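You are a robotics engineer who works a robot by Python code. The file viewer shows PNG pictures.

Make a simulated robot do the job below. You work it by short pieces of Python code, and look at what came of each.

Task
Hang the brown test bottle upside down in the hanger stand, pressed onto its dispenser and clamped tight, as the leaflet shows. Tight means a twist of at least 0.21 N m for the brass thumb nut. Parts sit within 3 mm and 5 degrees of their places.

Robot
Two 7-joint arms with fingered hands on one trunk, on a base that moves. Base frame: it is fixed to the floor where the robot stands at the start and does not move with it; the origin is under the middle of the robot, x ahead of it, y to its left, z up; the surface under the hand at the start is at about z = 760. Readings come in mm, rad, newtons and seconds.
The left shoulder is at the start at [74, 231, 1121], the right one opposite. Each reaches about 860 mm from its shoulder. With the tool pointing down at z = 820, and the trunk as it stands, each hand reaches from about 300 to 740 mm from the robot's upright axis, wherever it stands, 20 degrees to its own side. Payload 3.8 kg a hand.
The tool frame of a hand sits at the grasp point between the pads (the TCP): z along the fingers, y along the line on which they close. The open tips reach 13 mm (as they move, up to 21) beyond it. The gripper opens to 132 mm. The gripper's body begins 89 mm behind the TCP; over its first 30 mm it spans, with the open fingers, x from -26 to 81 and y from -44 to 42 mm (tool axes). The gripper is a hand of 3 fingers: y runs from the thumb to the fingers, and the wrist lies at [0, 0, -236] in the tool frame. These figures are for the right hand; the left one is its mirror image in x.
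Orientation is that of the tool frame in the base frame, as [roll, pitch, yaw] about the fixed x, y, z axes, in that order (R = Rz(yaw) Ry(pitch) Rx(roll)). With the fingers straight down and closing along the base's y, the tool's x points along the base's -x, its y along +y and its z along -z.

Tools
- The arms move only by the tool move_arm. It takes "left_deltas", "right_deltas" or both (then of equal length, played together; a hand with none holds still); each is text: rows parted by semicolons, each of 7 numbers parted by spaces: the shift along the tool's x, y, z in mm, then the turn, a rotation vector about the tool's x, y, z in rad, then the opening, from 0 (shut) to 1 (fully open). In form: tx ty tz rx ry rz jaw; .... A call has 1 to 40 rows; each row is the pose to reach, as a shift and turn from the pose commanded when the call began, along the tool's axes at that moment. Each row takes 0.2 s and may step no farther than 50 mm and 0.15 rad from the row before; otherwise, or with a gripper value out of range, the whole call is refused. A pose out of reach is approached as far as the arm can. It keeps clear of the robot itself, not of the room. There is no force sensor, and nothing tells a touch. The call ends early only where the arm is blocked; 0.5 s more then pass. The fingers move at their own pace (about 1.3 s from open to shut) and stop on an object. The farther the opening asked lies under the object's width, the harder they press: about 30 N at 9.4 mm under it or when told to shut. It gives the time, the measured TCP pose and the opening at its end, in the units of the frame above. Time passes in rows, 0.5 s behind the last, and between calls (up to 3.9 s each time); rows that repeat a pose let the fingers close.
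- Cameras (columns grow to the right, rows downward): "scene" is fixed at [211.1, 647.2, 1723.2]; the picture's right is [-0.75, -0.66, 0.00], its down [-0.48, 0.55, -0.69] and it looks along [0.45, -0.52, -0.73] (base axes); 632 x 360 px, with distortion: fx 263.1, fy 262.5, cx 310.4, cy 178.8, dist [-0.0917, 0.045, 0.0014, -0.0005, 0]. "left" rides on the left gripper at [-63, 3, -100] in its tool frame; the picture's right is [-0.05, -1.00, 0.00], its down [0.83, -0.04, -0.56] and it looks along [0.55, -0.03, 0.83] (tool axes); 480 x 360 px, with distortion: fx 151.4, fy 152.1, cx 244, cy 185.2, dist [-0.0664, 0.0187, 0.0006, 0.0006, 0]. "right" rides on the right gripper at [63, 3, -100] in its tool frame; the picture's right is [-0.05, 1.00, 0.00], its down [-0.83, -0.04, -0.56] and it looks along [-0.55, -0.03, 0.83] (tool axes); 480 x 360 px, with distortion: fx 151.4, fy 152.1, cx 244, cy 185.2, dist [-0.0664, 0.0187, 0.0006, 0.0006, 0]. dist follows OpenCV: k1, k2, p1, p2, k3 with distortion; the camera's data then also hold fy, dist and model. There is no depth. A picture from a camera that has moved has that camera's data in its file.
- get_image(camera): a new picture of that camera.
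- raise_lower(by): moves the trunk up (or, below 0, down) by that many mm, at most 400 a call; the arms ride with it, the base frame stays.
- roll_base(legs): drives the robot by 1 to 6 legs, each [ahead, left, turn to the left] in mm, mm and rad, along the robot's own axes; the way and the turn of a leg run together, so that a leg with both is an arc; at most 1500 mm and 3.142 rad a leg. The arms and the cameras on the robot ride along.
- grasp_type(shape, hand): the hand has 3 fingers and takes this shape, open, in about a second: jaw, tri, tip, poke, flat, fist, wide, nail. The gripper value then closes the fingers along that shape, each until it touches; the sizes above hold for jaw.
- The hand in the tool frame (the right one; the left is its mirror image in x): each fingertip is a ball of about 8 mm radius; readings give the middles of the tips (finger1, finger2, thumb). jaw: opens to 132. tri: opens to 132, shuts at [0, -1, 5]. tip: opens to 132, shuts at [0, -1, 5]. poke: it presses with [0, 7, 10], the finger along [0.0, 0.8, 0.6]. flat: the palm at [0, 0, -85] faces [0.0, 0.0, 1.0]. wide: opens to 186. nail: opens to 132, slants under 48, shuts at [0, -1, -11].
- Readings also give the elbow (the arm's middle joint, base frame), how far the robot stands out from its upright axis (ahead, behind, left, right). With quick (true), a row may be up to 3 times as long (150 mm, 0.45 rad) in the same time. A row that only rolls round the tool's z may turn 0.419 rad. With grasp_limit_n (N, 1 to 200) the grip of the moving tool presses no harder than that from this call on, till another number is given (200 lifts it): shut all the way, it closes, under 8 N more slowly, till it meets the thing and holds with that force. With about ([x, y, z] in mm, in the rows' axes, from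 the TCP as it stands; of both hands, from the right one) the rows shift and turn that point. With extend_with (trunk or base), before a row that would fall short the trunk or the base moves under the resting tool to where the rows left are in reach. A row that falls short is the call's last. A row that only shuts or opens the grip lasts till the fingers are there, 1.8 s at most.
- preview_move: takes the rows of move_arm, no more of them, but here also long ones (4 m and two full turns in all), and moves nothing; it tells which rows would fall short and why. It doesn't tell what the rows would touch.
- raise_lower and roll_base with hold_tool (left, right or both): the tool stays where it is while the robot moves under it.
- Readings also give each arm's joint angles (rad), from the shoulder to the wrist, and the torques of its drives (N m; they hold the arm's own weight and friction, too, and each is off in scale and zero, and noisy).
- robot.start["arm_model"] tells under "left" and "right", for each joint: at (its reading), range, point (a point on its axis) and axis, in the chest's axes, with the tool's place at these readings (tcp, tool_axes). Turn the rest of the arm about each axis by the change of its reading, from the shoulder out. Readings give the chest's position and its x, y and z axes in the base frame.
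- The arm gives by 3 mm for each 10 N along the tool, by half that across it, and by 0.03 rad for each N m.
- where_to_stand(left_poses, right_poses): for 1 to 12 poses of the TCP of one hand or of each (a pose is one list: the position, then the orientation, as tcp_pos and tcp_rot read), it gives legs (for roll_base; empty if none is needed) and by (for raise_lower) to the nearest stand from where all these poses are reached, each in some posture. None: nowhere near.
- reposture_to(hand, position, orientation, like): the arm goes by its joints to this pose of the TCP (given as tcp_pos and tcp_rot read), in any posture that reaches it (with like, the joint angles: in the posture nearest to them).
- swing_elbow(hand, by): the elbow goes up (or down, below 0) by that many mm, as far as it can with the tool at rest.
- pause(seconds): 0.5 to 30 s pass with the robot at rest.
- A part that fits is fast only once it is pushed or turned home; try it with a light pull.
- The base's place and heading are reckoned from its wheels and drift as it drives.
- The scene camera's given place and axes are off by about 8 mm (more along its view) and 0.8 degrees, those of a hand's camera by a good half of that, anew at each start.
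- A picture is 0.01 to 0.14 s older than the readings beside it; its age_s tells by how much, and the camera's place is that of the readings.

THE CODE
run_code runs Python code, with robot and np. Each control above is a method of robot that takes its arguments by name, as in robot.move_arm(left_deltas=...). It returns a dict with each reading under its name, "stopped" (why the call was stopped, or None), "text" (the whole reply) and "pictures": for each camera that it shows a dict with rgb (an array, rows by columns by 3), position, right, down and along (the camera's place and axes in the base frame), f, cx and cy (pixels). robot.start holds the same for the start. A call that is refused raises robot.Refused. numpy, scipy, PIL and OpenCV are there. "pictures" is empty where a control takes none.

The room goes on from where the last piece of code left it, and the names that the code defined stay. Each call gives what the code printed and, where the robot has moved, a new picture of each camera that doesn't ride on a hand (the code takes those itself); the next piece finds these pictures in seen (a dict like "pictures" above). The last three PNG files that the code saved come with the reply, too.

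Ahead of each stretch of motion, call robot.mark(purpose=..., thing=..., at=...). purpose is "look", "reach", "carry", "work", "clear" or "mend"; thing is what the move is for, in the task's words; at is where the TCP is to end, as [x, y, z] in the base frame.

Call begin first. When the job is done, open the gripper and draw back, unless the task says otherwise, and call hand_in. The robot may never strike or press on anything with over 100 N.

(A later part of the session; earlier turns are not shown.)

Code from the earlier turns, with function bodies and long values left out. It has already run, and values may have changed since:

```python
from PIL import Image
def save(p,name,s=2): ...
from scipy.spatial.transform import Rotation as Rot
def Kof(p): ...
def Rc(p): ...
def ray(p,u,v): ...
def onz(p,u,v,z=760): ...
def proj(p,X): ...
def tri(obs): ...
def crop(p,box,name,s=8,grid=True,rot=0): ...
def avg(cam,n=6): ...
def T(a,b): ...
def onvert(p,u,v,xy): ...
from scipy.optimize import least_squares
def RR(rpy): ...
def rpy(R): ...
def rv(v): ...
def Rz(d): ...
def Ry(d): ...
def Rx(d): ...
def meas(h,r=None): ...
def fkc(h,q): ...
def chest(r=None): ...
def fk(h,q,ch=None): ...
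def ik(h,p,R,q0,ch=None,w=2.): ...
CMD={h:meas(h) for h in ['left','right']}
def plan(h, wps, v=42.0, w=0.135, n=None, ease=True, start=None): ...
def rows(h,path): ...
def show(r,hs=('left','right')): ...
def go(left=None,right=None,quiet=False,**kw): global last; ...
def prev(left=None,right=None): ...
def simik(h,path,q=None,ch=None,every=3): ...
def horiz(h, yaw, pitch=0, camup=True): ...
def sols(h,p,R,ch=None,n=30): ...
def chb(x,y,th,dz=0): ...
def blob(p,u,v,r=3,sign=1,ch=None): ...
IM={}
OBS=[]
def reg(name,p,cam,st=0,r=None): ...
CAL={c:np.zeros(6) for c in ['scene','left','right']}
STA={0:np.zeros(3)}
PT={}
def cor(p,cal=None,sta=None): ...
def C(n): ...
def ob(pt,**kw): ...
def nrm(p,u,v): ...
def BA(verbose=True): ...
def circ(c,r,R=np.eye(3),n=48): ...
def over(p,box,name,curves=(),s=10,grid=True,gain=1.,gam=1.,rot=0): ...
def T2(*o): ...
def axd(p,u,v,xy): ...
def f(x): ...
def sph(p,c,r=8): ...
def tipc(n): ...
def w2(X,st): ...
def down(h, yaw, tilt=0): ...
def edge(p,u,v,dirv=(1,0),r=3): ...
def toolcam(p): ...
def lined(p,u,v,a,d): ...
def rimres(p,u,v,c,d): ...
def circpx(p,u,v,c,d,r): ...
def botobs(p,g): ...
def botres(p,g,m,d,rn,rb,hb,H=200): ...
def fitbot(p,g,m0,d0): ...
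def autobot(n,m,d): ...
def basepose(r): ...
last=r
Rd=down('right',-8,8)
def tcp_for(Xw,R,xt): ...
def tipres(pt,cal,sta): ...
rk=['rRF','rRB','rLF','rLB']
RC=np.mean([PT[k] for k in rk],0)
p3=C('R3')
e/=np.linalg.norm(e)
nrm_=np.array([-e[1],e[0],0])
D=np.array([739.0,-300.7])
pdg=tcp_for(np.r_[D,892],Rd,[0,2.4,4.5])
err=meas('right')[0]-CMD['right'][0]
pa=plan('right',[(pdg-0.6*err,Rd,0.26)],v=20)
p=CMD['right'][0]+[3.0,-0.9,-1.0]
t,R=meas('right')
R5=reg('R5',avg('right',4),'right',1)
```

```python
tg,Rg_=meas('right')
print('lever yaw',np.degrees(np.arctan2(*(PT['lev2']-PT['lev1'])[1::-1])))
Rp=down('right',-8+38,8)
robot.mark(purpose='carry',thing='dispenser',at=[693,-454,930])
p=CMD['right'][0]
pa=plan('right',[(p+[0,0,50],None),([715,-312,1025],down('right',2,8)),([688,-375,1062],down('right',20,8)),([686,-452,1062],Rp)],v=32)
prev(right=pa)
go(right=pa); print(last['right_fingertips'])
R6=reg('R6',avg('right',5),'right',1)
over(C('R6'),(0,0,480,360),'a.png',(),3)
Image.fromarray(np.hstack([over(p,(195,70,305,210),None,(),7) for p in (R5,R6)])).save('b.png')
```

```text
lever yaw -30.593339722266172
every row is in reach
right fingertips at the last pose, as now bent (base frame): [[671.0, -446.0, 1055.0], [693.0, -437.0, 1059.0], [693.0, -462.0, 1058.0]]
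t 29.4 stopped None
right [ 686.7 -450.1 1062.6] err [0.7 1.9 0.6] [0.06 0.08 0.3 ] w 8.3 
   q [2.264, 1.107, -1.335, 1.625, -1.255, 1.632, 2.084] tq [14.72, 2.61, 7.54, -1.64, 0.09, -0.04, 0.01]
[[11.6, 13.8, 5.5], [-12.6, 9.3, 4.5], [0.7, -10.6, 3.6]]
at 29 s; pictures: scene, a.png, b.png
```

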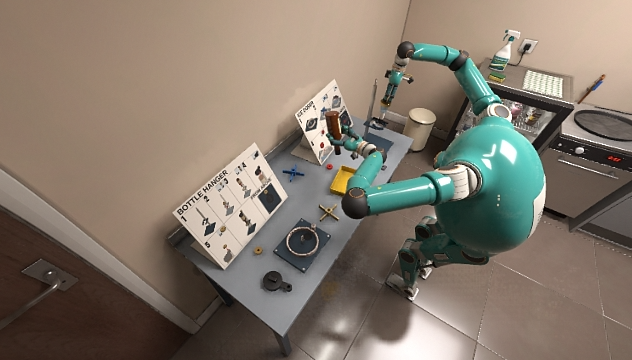

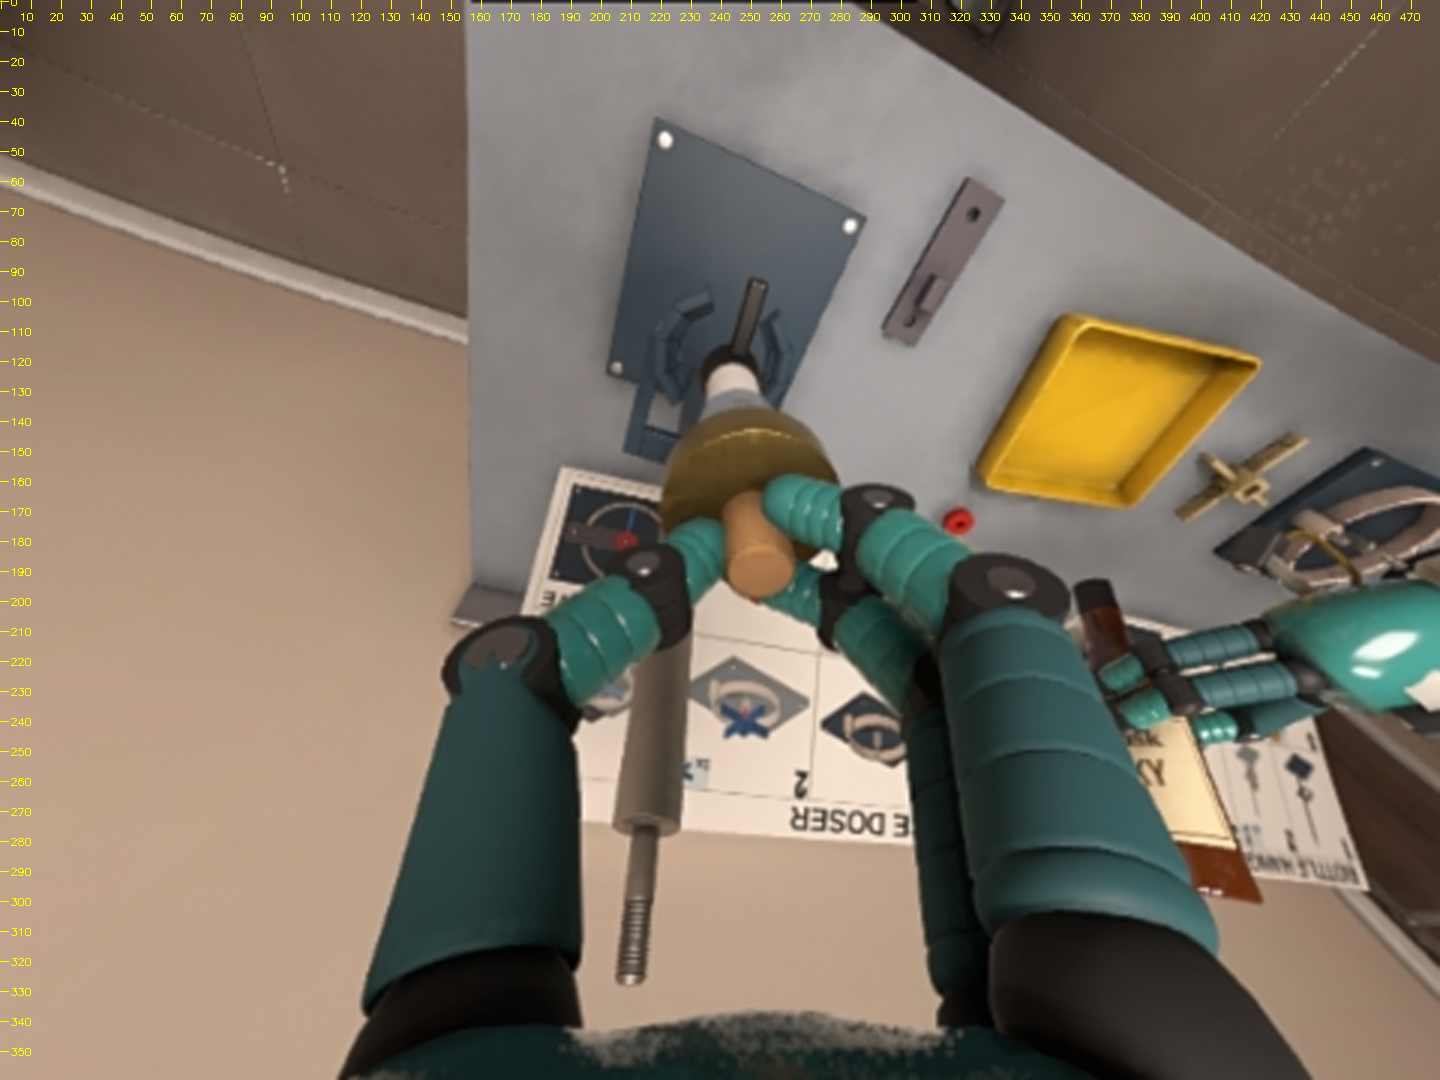

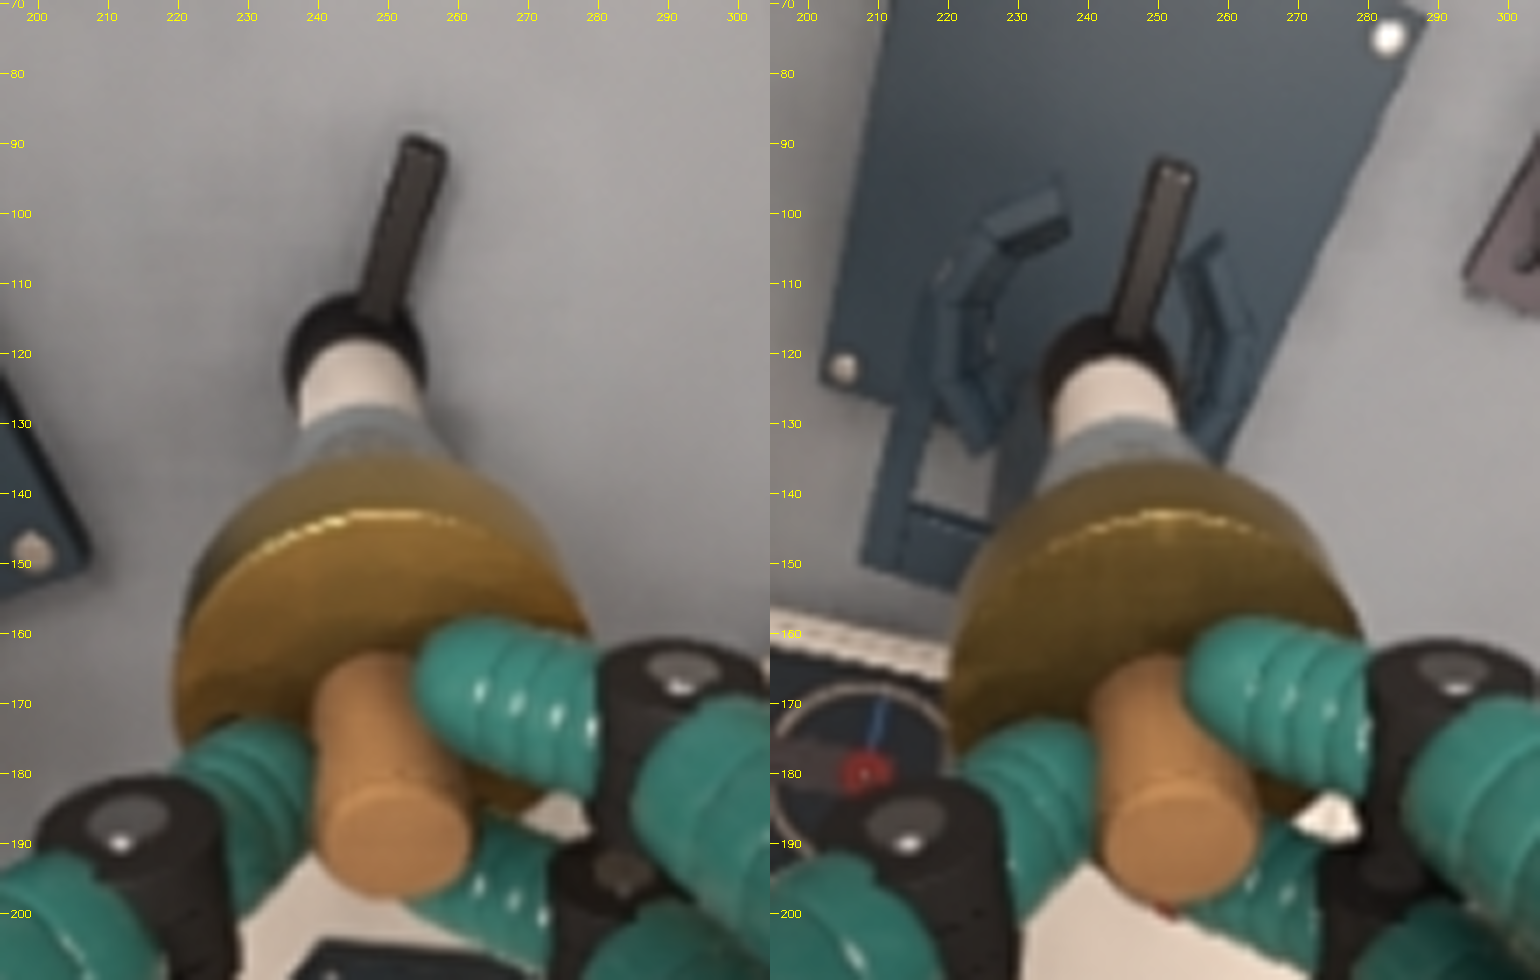

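```python
over(R6,(195,255,240,335),'a.png',(),12)
ob('stFL',R6=blob(R6,283,74.7,3)); ob('stFR',R6=blob(R6,221.5,46,3)); ob('stBR',R6=blob(R6,205.2,122,3)); ob('plhole',R6=(324.2,71)); ob('red2',R6=(208.3,180)); ob('postsh',R6=(215.5,274.3)); ob('posttop',R6=(209.8,326.5)); ob('leafB2',R6=(186.8,155,1)); ob('forkBR',R6=(207.3,150.3,.7)); ob('red',R6=(319.5,174,.7))
ob('rRB',R6=(223.7,135,1))
BA(False)
for k in rk+['postsh','posttop']: print(k,PT[k])
RC=np.mean([PT[k] for k in rk],0); print('centre',RC,PT['postsh']-RC)
for o in OBS:
    if o[1]=='R6': print(o[0],proj(C('R6'),PT[o[0]])-o[2:4])
t5,Q5=R5['tcp']; p5=C('R5')
M=np.array([onz(p5,250.8,189,903.5),onz(p5,245.3,122,770),onz(p5,255.3,90.5,764)]); print(M)
org=M[0].copy(); M0=M-org
def disp_pose(n,uv):
    p=toolcam(IM[n]); o=Q5.T@(org-t5)
    def f(x):
        X=o+x[:3]+M0@(rv(x[3:])@Q5.T).T
        return np.r_[(proj(p,X)-uv).ravel(),np.dot(x[:3],Q5.T[:,2])*2,x[5]*20]
    s=least_squares(f,np.zeros(6)); print('in-hand change',s.x[:3],np.degrees(s.x[3:]),s.fun)
    return o+s.x[:3],rv(s.x[3:])@Q5.T
do,dR=disp_pose('R6',np.array([(252.8,189.5),(243,125),(252.3,93.5)]))
```

```text
rRF [ 665.53 -476.08  905.82]
rRB [ 728.3  -467.6   906.21]
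rLF [ 659.95 -437.76  907.05]
rLB [ 721.86 -431.34  905.94]
postsh [ 756.8  -444.91 1106.07]
posttop [ 756.73 -445.12 1140.54]
centre [ 693.91 -453.19  906.26] [ 62.89   8.29 199.82]
stFL [ 0.31 -0.29]
stFR [ 0.15 -0.27]
stBR [ 0.08 -0.19]
plhole [ 0.13 -0.25]
red2 [ 0.06 -0.04]
postsh [ 0.18 -0.27]
posttop [ 0.08 -0.23]
leafB2 [ 0.12 -0.26]
forkBR [ 0.26 -0.71]
red [0.16 0.34]
rRB [-0.03 -0.04]
[[ 741.05 -301.6   903.5 ]
 [ 738.25 -302.24  770.  ]
 [ 703.28 -282.41  764.  ]]
in-hand change [ 0.7   1.32 -0.1 ] [ 2.05 -1.38 -0.42] [ 0.    0.   -0.03 -0.25  0.03  0.2   0.02 -0.15]
at 29 s; pictures: a.png
```

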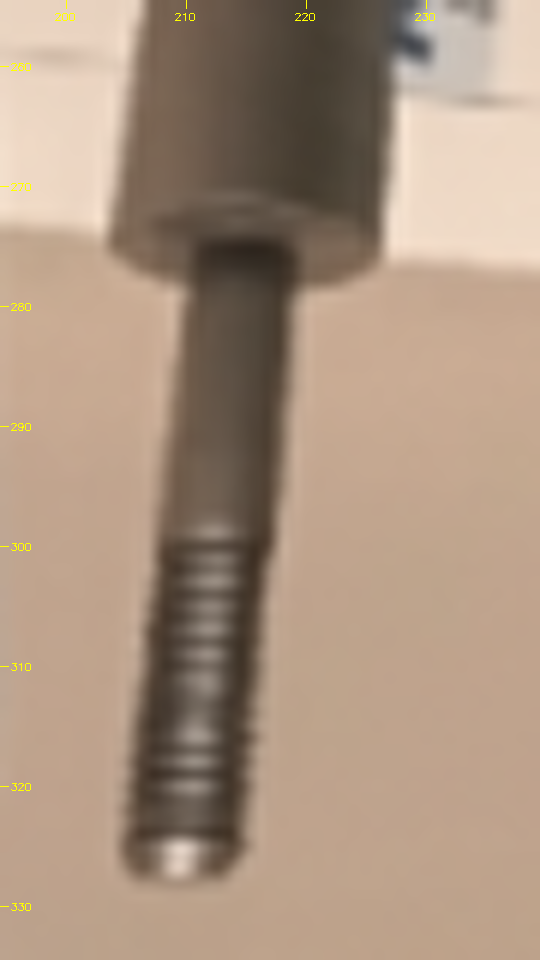

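```python
RC=np.array([693.5,-453.5])
def frame(z,x):
    z=z/np.linalg.norm(z); x=x-z*(x@z); x/=np.linalg.norm(x); return np.array([x,np.cross(z,x),z]).T
Fd=frame(dR@(M0[0]-M0[1]),dR@np.array([np.cos(np.radians(-30.3)),np.sin(np.radians(-30.3)),0]))
Rp=Rz(7.4)@Fd.T
print(np.degrees(Rot.from_matrix(Rp@CMD['right'][1].T).as_rotvec()))
def dtcp(z): return np.r_[RC,z]-Rp@do
print(dtcp(936))
bias=np.array([0.3,1.5,0])
pa=plan('right',[(dtcp(1060)-bias,Rp),(dtcp(950)-bias,Rp)],v=22)
go(right=pa)
R7=reg('R7',avg('right',5),'right',1)
t,R=meas('right'); print('cork top',t+R@do,'collar',t+R@(do-Fd[:,2]*36))
cc=t+R@(do-Fd[:,2]*36)
over(C('R7'),(160,70,340,230),'b.png',[circ(cc,26),circ([*RC,906.5],30.5),circ([*RC,906.5],36.5)],7,gain=1.3)
```

```text
[ 2.28  1.75 -0.34]
[ 694.97 -457.08  929.72]
t 31.4 stopped None
right [ 694.8 -457.3  945.1] err [0.13 1.28 1.38] [ 0.16 -0.12  0.17] w 8.0 
   q [2.086, 1.136, -1.421, 1.728, -1.354, 1.4, 2.093] tq [14.35, 4.21, 7.61, -0.61, 0.04, -0.19, 0.01]
cork top [ 693.31 -453.74  951.39] collar [ 693.38 -453.64  915.39]
at 31 s; pictures: scene, b.png
```

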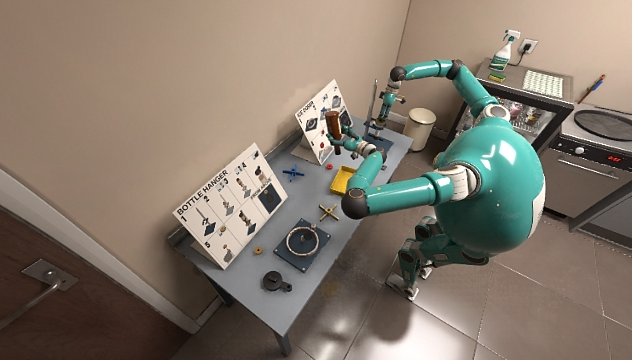

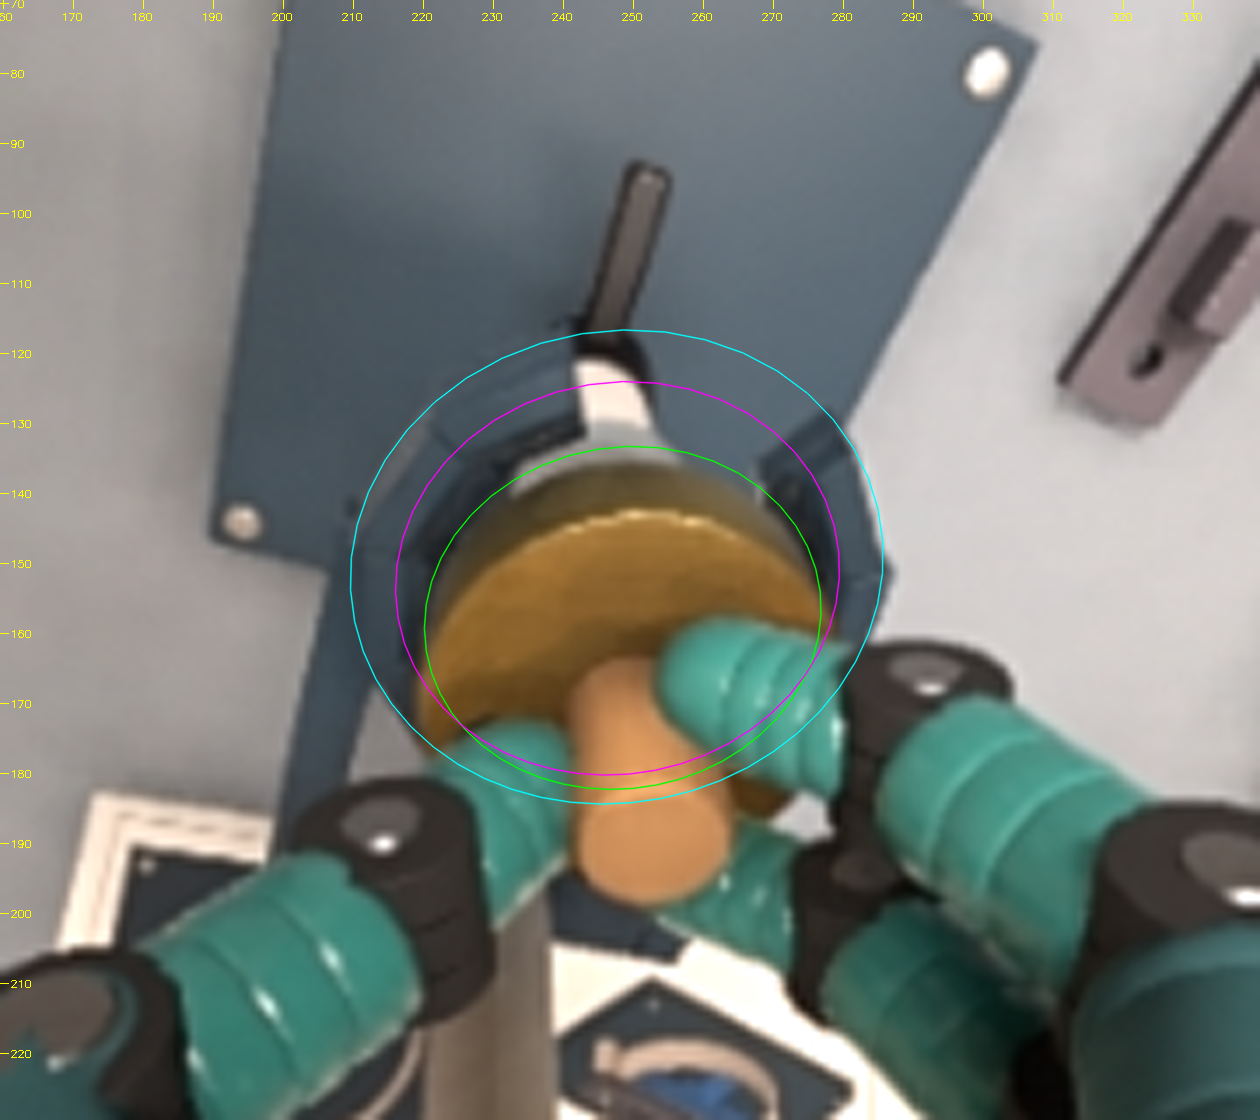

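```python
p=CMD['right'][0]
go(right=plan('right',[(p+[-0.5,0,-19],None)],v=6))
R8=reg('R8',avg('right',5),'right',1)
t,R=meas('right'); print('cork top',t+R@do)
cc=t+R@(do-Fd[:,2]*36)
over(C('R8'),(160,70,340,230),'b.png',[circ([*RC,911],26),circ([*RC,906.5],36.5)],7,gain=1.3)
```

```text
t 32.6 stopped None
right [ 695.3 -457.   930. ] err [1.13 1.58 5.28] [ 0.23 -0.35 -0.01] w 8.2 
   q [2.059, 1.129, -1.428, 1.738, -1.379, 1.372, 2.101] tq [8.75, 1.44, 3.87, -0.05, -0.18, -0.26, 0.02]
cork top [ 693.79 -453.44  936.29]
at 33 s; pictures: scene, b.png
```

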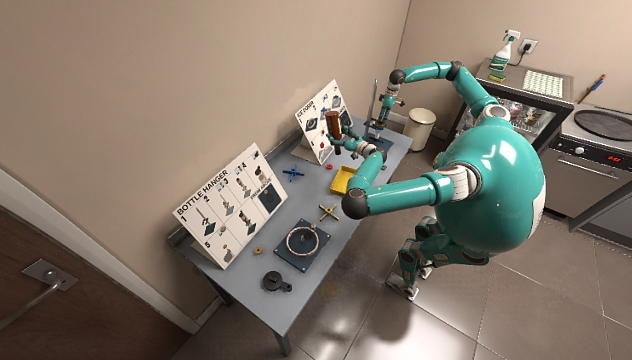

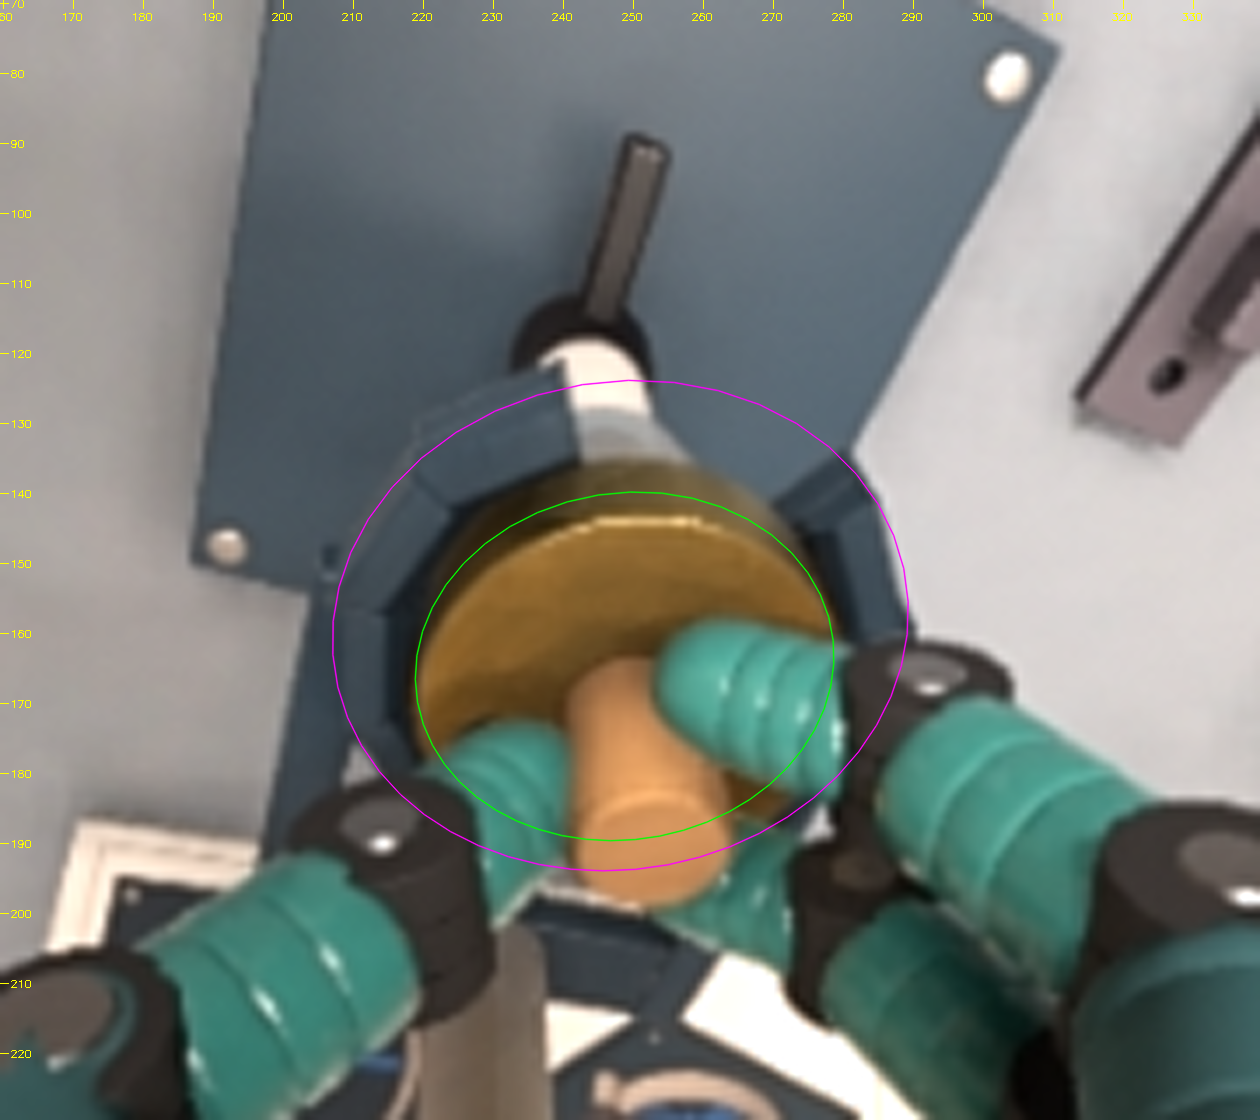

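```python
p,Rq=CMD['right']
robot.mark(purpose='clear',thing='dispenser',at=[628,-555,955])
go(right=[(p+[0,0,3],Rq,0.0),(p+[0,0,3],Rq,0.3)],quiet=True)
Robs=down('right',57,25)
pr=plan('right',[(p+[-3,0,40],Rq,0.35),([660,-505,985],down('right',42,14),0.6),([628,-555,955],Robs,0.9)],n=13)
dB=np.array([-0.979,0.005,-0.204]); dB/=np.linalg.norm(dB); mB=np.array([-105.5,1.3,-23.5])
def Rbot(yaw):
    Ft=frame(-dB,np.array([0,0,1.])); return Rz(yaw)@Ft.T
def btcp(mouth,R): return np.array(mouth,float)-R@mB
Rb=Rbot(-33); fw=np.array([np.cos(np.radians(-33)),np.sin(np.radians(-33)),0])
pre=btcp(np.r_[RC,965]-fw*120,Rb); print(pre)
pl=plan('left',[([690,-220,1050],Rbot(-18)),(pre,Rb)],n=13)
prev(left=pl,right=pr); simik('left',pl,every=4); 
for a,b in zip(pl,pr): print(a[0],b[0],np.linalg.norm(a[0]-b[0]).round())
```

```text
[ 594.52 -388.31 1073.08]
every row is in reach
left fingertips at the last pose, as now bent (base frame): [[584.0, -418.0, 1062.0], [579.0, -417.0, 1085.0], [615.0, -361.0, 1074.0]]
right fingertips at the last pose, as now bent (base frame): [[598.0, -545.0, 945.0], [612.0, -528.0, 955.0], [655.0, -569.0, 951.0]]
0 [ 741.12 -130.64 1014.77] [ 1.4   1.36 -1.14  2.41 -0.2  -1.28  0.12] 0.0 elbow [ 430.09  184.46 1068.46]
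4 [ 689.2  -221.4  1050.19] [ 1.38  1.16 -1.19  2.48 -0.56 -1.34  0.09] 0.0 elbow [ 462.15  148.89 1023.41]
8 [ 635.1  -316.78 1063.27] [ 1.12  0.7  -0.89  2.51 -0.53 -1.25 -0.44] 0.1 elbow [458.43  57.85 891.9 ]
12 [ 594.52 -388.31 1073.08] [ 1.21  0.5  -1.    2.48 -0.54 -1.32 -0.51] 0.0 elbow [479.71 -11.12 882.96]
[ 741.12 -130.64 1014.77] [ 693.42 -458.58  937.01] 340.0
[ 728.15 -153.31 1023.71] [ 691.91 -458.58  955.58] 315.0
[ 715.18 -175.98 1032.65] [ 687.3  -464.34  967.24] 297.0
[ 702.21 -198.66 1041.59] [ 679.69 -475.68  972.19] 286.0
[ 689.2  -221.4  1050.19] [ 672.07 -487.02  977.14] 276.0
[ 675.68 -245.25 1053.46] [ 664.46 -498.36  982.1 ] 263.0
[ 662.15 -269.09 1056.73] [ 657.55 -508.83  982.7 ] 251.0
[ 648.62 -292.94 1060.  ] [ 651.64 -518.06  977.16] 240.0
[ 635.1  -316.78 1063.27] [ 645.73 -527.3   971.62] 230.0
[ 621.57 -340.62 1066.54] [ 639.82 -536.53  966.08] 221.0
[ 608.05 -364.47 1069.81] [ 633.91 -545.77  960.54] 213.0
[ 599.03 -380.36 1071.99] [ 629.97 -551.92  956.85] 209.0
[ 594.52 -388.31 1073.08] [ 628. -555.  955.] 207.0
at 34 s; pictures: scene
```

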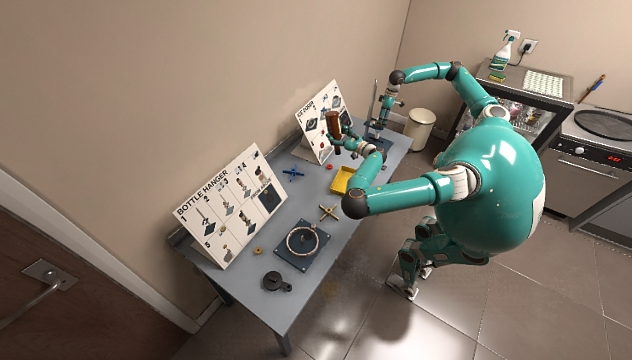

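```python
pre=btcp(np.r_[RC,962]-fw*65,Rb); print(pre)
pl=plan('left',[([705,-225,1050],Rbot(-18)),(pre,Rb)],n=13)
robot.mark(purpose='carry',thing='brown test bottle',at=btcp(np.r_[RC,913],Rb).round().tolist())
go(left=pl,right=pr)
R9=reg('R9',avg('right',5),'right',1); L9=reg('L9',avg('left',5),'left',1)
over(C('R9'),(0,0,480,360),'a.png',(),3); over(C('L9'),(0,0,480,360),'b.png',(),3)
m9,d9=autobot('L9',mB,dB)
```

```text
[ 640.65 -418.27 1070.08]
t 37.4 stopped None
left [ 640.7 -416.7 1069.4] err [ 0.05  1.57 -0.68] [0.17 0.01 0.18] w 49.6 
   q [1.562, 0.63, -1.258, 2.306, -0.492, -1.384, -0.103] tq [15.29, 2.87, 6.6, 3.33, -1.81, 0.18, 0.01]
right [ 629.  -555.4  953.2] err [ 1.  -0.4 -1.8] [ 0.19 -0.09 -0.23] w 117.5 
   q [1.854, 1.7, -1.299, 2.115, -1.253, 1.068, 1.393] tq [8.53, 3.59, 7.0, -0.81, 0.12, -0.27, 0.09]
mouth [-105.3     2.04  -25.87] axis [-0.98 -0.   -0.22] tilt [ -0.05 -12.48] axis at x=0 [ 0.    2.13 -2.56] res [-0.12 -0.07 -0.15  0.38  0.21 -0.3  -0.17  0.01  0.    0.    0.01]
mouth [-105.16    2.15  -26.38] axis [-0.98 -0.   -0.22] tilt [ -0.05 -12.77] axis at x=0 [ 0.    2.24 -2.55] res [-0.04  0.06  0.5   0.12 -0.58 -0.3   0.11  0.19  0.12  0.09]
at 37 s; pictures: scene, a.png, b.png
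```

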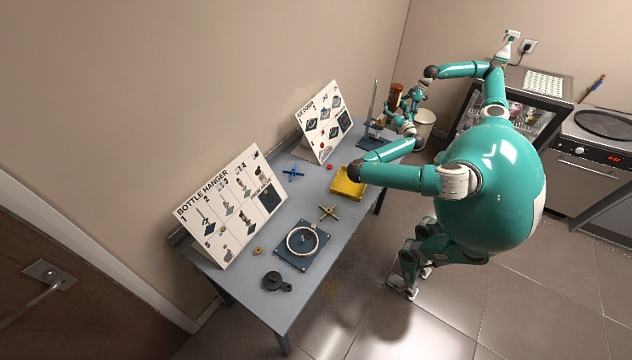

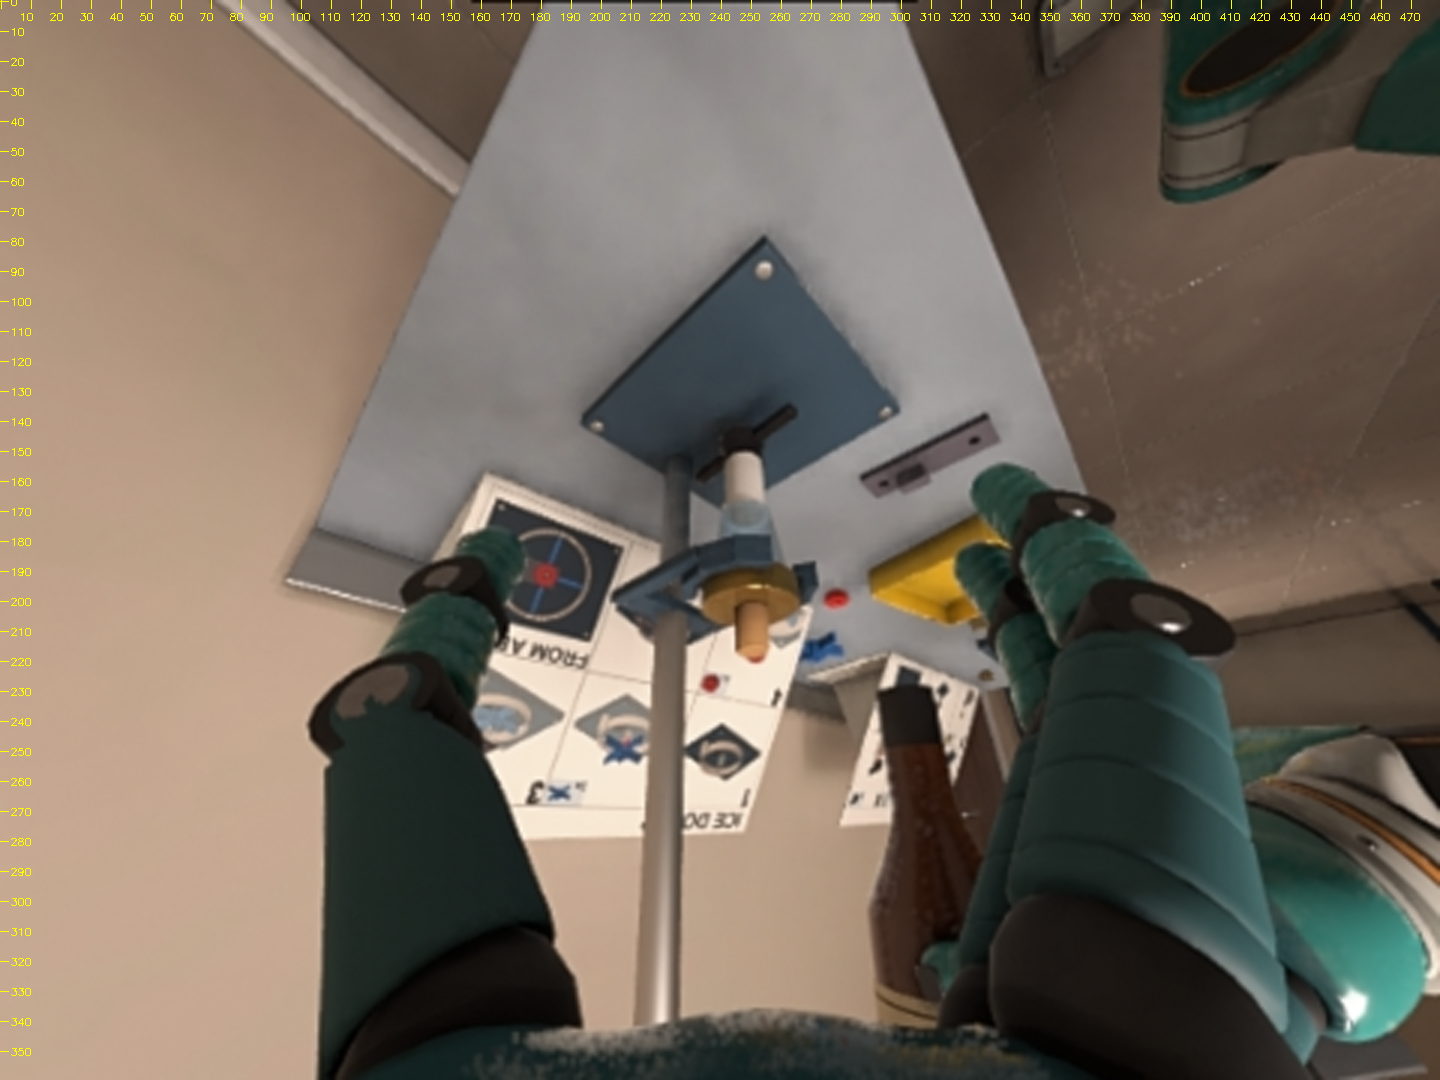

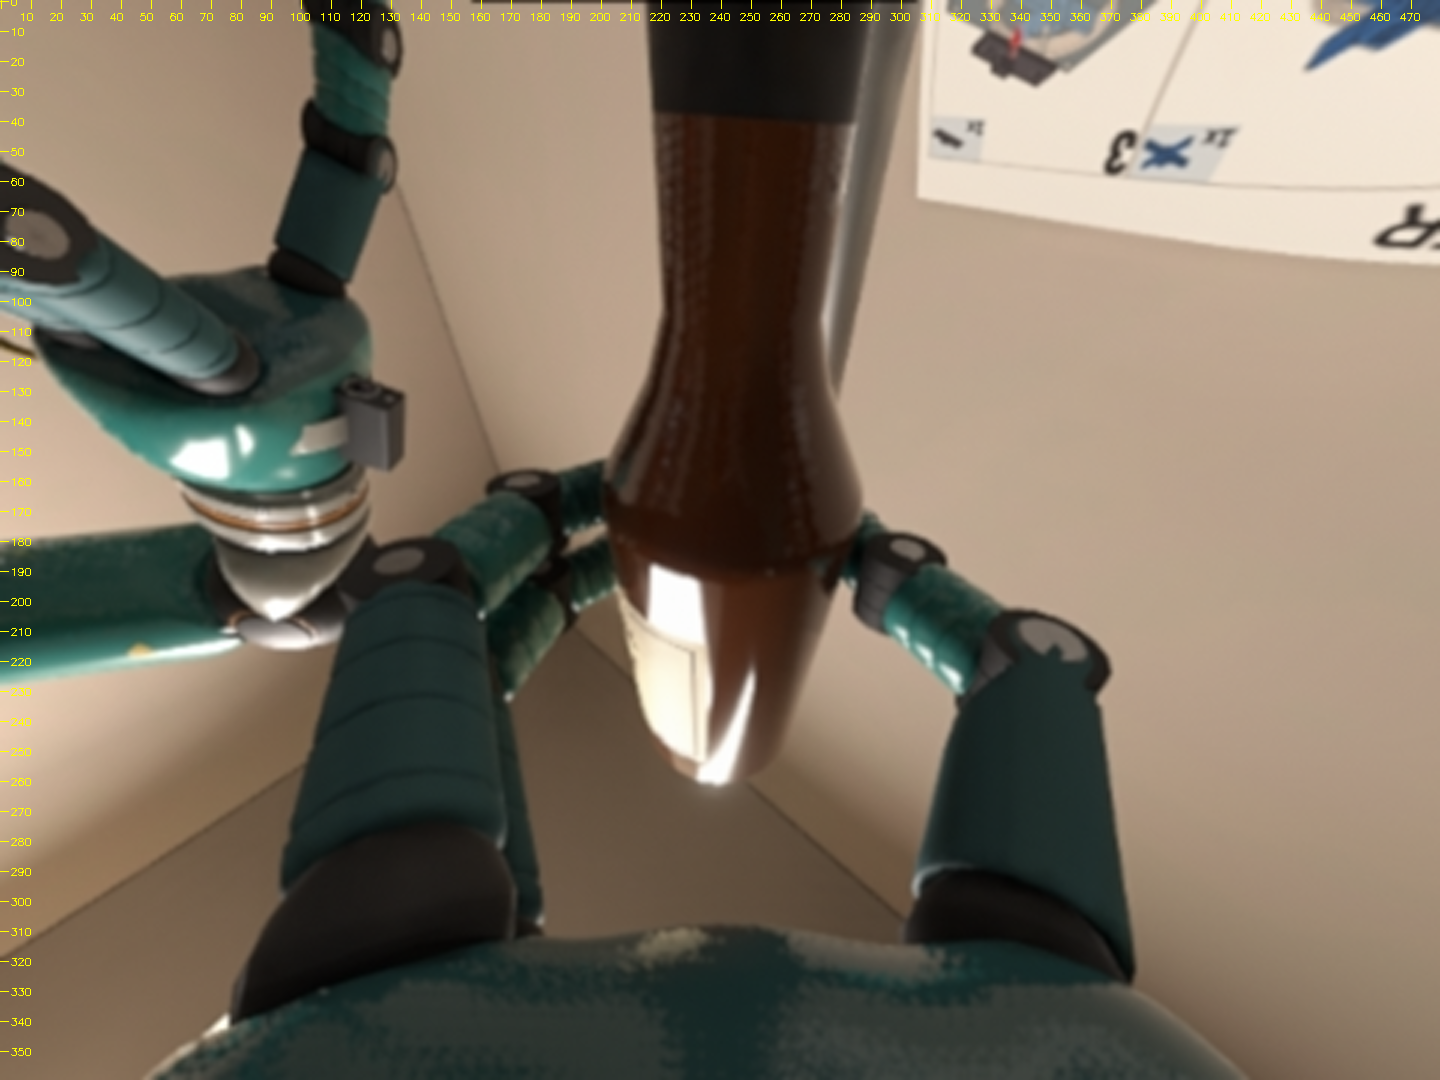

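```python
ob('stFR',R9=blob(R9,254.3,89.7,4)); ob('stFL',R9=blob(R9,295,137,3)); ob('stBR',R9=blob(R9,199,141.8,3)); ob('plhole',R9=(324.8,146.6)); ob('red2',R9=(181.5,191.5)); ob('leafB2',R9=(162.5,157.3,1)); ob('red',R9=(278.4,199.7,.7))
ob('stFL',R8=blob(R8,303.5,80.3,4),R7=blob(R7,300.5,80,4)); ob('stBR',R8=blob(R8,192,147.5,3),R7=blob(R7,194.3,144.2,3))
BA(False); print({c:(CAL[c][:3],np.degrees(CAL[c][3:])) for c in CAL},STA)
for k in rk+['postsh','posttop']: print(k,PT[k])
def botc(t,R,m,d):
    F=frame(R@d,np.array([1.,0,0])); M_=t+R@m
    return [circ(M_-F[:,2]*h,r,F) for h,r in ((0,13.4),(24.8,13.4),(87,29.2),(200,29.2))]
t,R=meas('left')
cs=botc(t,R,m9,d9)
over(C('R9'),(195,125,345,345),'a.png',[circ([*RC,912.5],26),circ([*RC,936.3],8.7),circ([*RC,912.5],8.7),circ([*RC,803],14.7)]+cs,6)
over(C('L9'),(240,0,340,150),'b.png',[circ([*PT['postsh'][:2],z],9.5) for z in (980,1020,1060,1106)],7)
```

```text
{'scene': (array([-2.07,  7.29, -1.21]), array([-0.69, -0.04, -0.4 ])), 'left': (array([ 0.08,  0.8 , -1.47]), array([ 0.35,  0.05, -0.14])), 'right': (array([-2.37, -1.98,  0.44]), array([-0.4,  0. ,  0.2]))} {0: array([-3.23,  1.37,  0.  ]), 1: array([0., 0., 0.])}
rRF [ 665.53 -475.9   906.08]
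rRB [ 728.29 -467.42  906.46]
rLF [ 659.94 -437.58  907.29]
rLB [ 721.85 -431.14  906.21]
postsh [ 756.79 -444.68 1106.33]
posttop [ 756.72 -444.89 1140.8 ]
at 37 s; pictures: a.png, b.png
```

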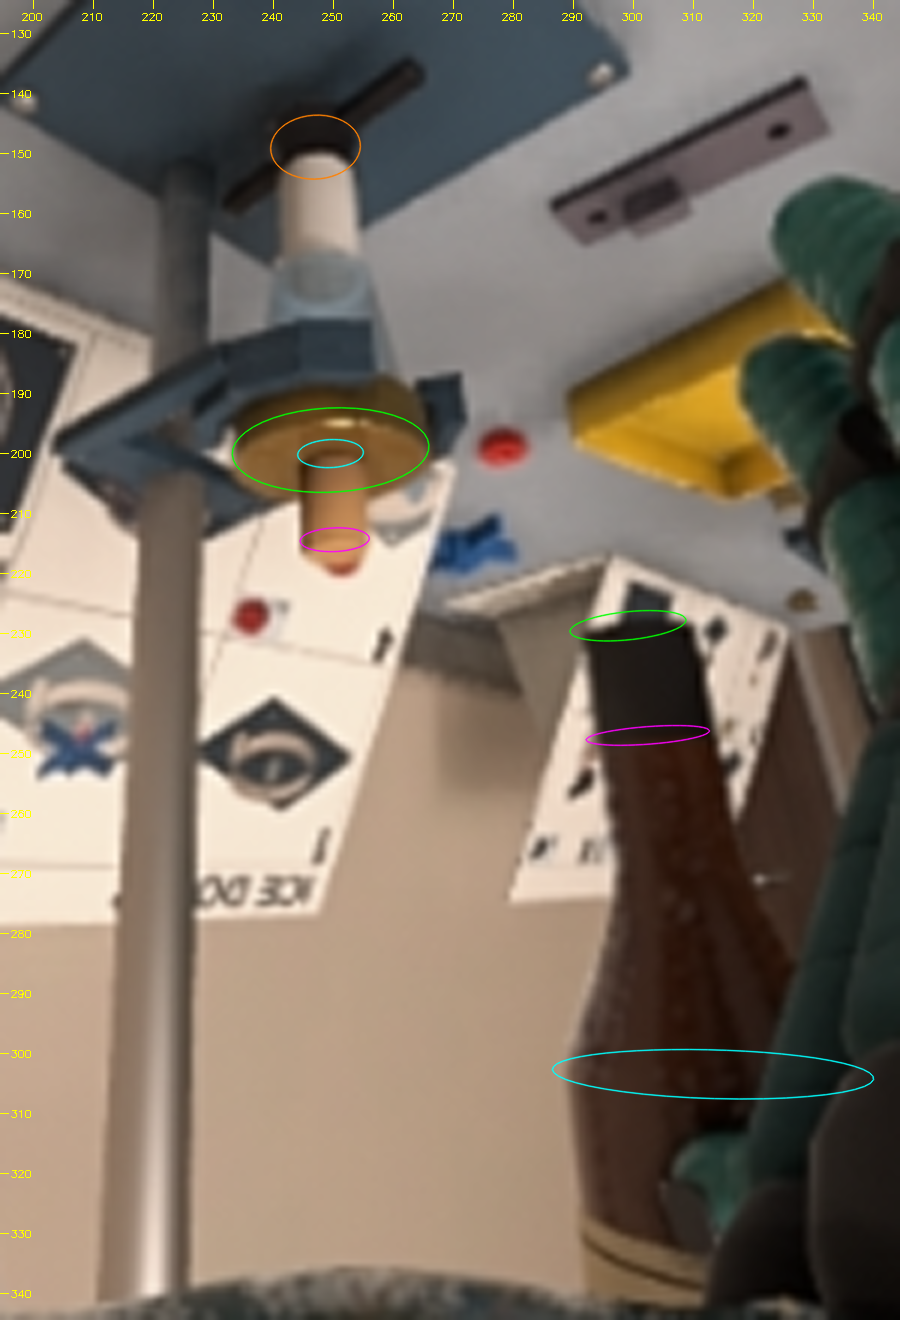

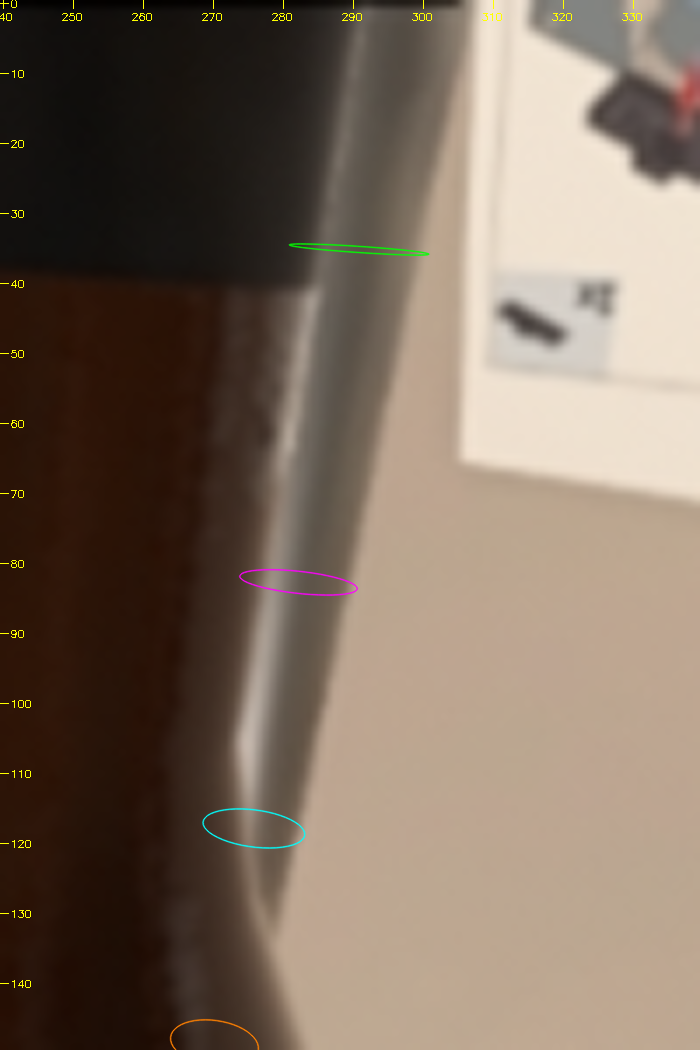

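```python
ck,e=T2(('R8',252.6,190),('R9',250.3,215.8)); print('cork',ck,e)
P_=PT['postsh'][:2]
for n,uvs in (('R9',[(213.3,300),(226.3,300),(216,260),(227.3,260)]),('R6',[(204,274),(226.3,276)]),('L9',[(300.3,35),(290,83),(283,118)])):
    print(n,[round(axd(C(n),*edge(IM[n],*uv,r=2),P_),2) for uv in uvs])
mB=m9.copy(); dB=d9.copy(); Rb=Rbot(-33)
CK=np.array([694.2,-453.3])
corr=fw*2.8
tg=btcp(np.r_[CK+corr[:2],946],Rb)
go(left=plan('left',[(tg-[0,1.2,0]-fw*20+[0,0,8],Rb),(tg-[0,1.2,0],Rb)],v=20))
R10=reg('R10',avg('right',6),'right',1); L10=reg('L10',avg('left',4),'left',1)
m10,d10=autobot('L10',mB,dB)
t,R=meas('left'); print('mouth',t+R@m10,R@d10)
over(C('R10'),(215,185,295,335),'a.png',[circ([*CK,937.5],8.7)]+botc(t,R,m10,d10),9)
over(C('L10'),(0,0,480,360),'b.png',[circ([*P_,z],9.5) for z in (980,1020,1060,1106)],3)
```

```text
cork [ 694.15 -452.34  937.96] [0. 0.]
R9 [np.float64(11.11), np.float64(8.49), np.float64(10.43), np.float64(8.63)]
R6 [np.float64(10.23), np.float64(9.33)]
L9 [np.float64(8.07), np.float64(8.21), np.float64(8.34)]
t 39.0 stopped None
left [ 699.6 -455.3 1053. ] err [-0.26  0.2  -1.38] [-0.07 -0.22  0.21] w 49.3 
   q [1.587, 0.553, -1.272, 2.018, -0.552, -1.206, 0.021] tq [17.2, 2.51, 7.43, 3.46, -1.7, -0.15, -0.06]
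mouth [-104.14    1.43  -27.44] axis [-0.97 -0.   -0.23] tilt [ -0.01 -13.32] axis at x=0 [ 0.    1.44 -2.78] res [-0.1  -0.05  0.25  0.05 -0.42 -0.27  0.08  0.21  0.09  0.17]
mouth [-103.74    1.4   -27.48] axis [-0.97 -0.   -0.23] tilt [ -0.01 -13.36] axis at x=0 [ 0.    1.41 -2.83] res [-0.05 -0.02  0.21  0.02 -0.33 -0.17  0.11  0.06  0.03  0.11]
mouth [ 695.96 -454.59  945.73] [-0.01  0.   -1.  ]
at 39 s; pictures: scene, a.png, b.png
```

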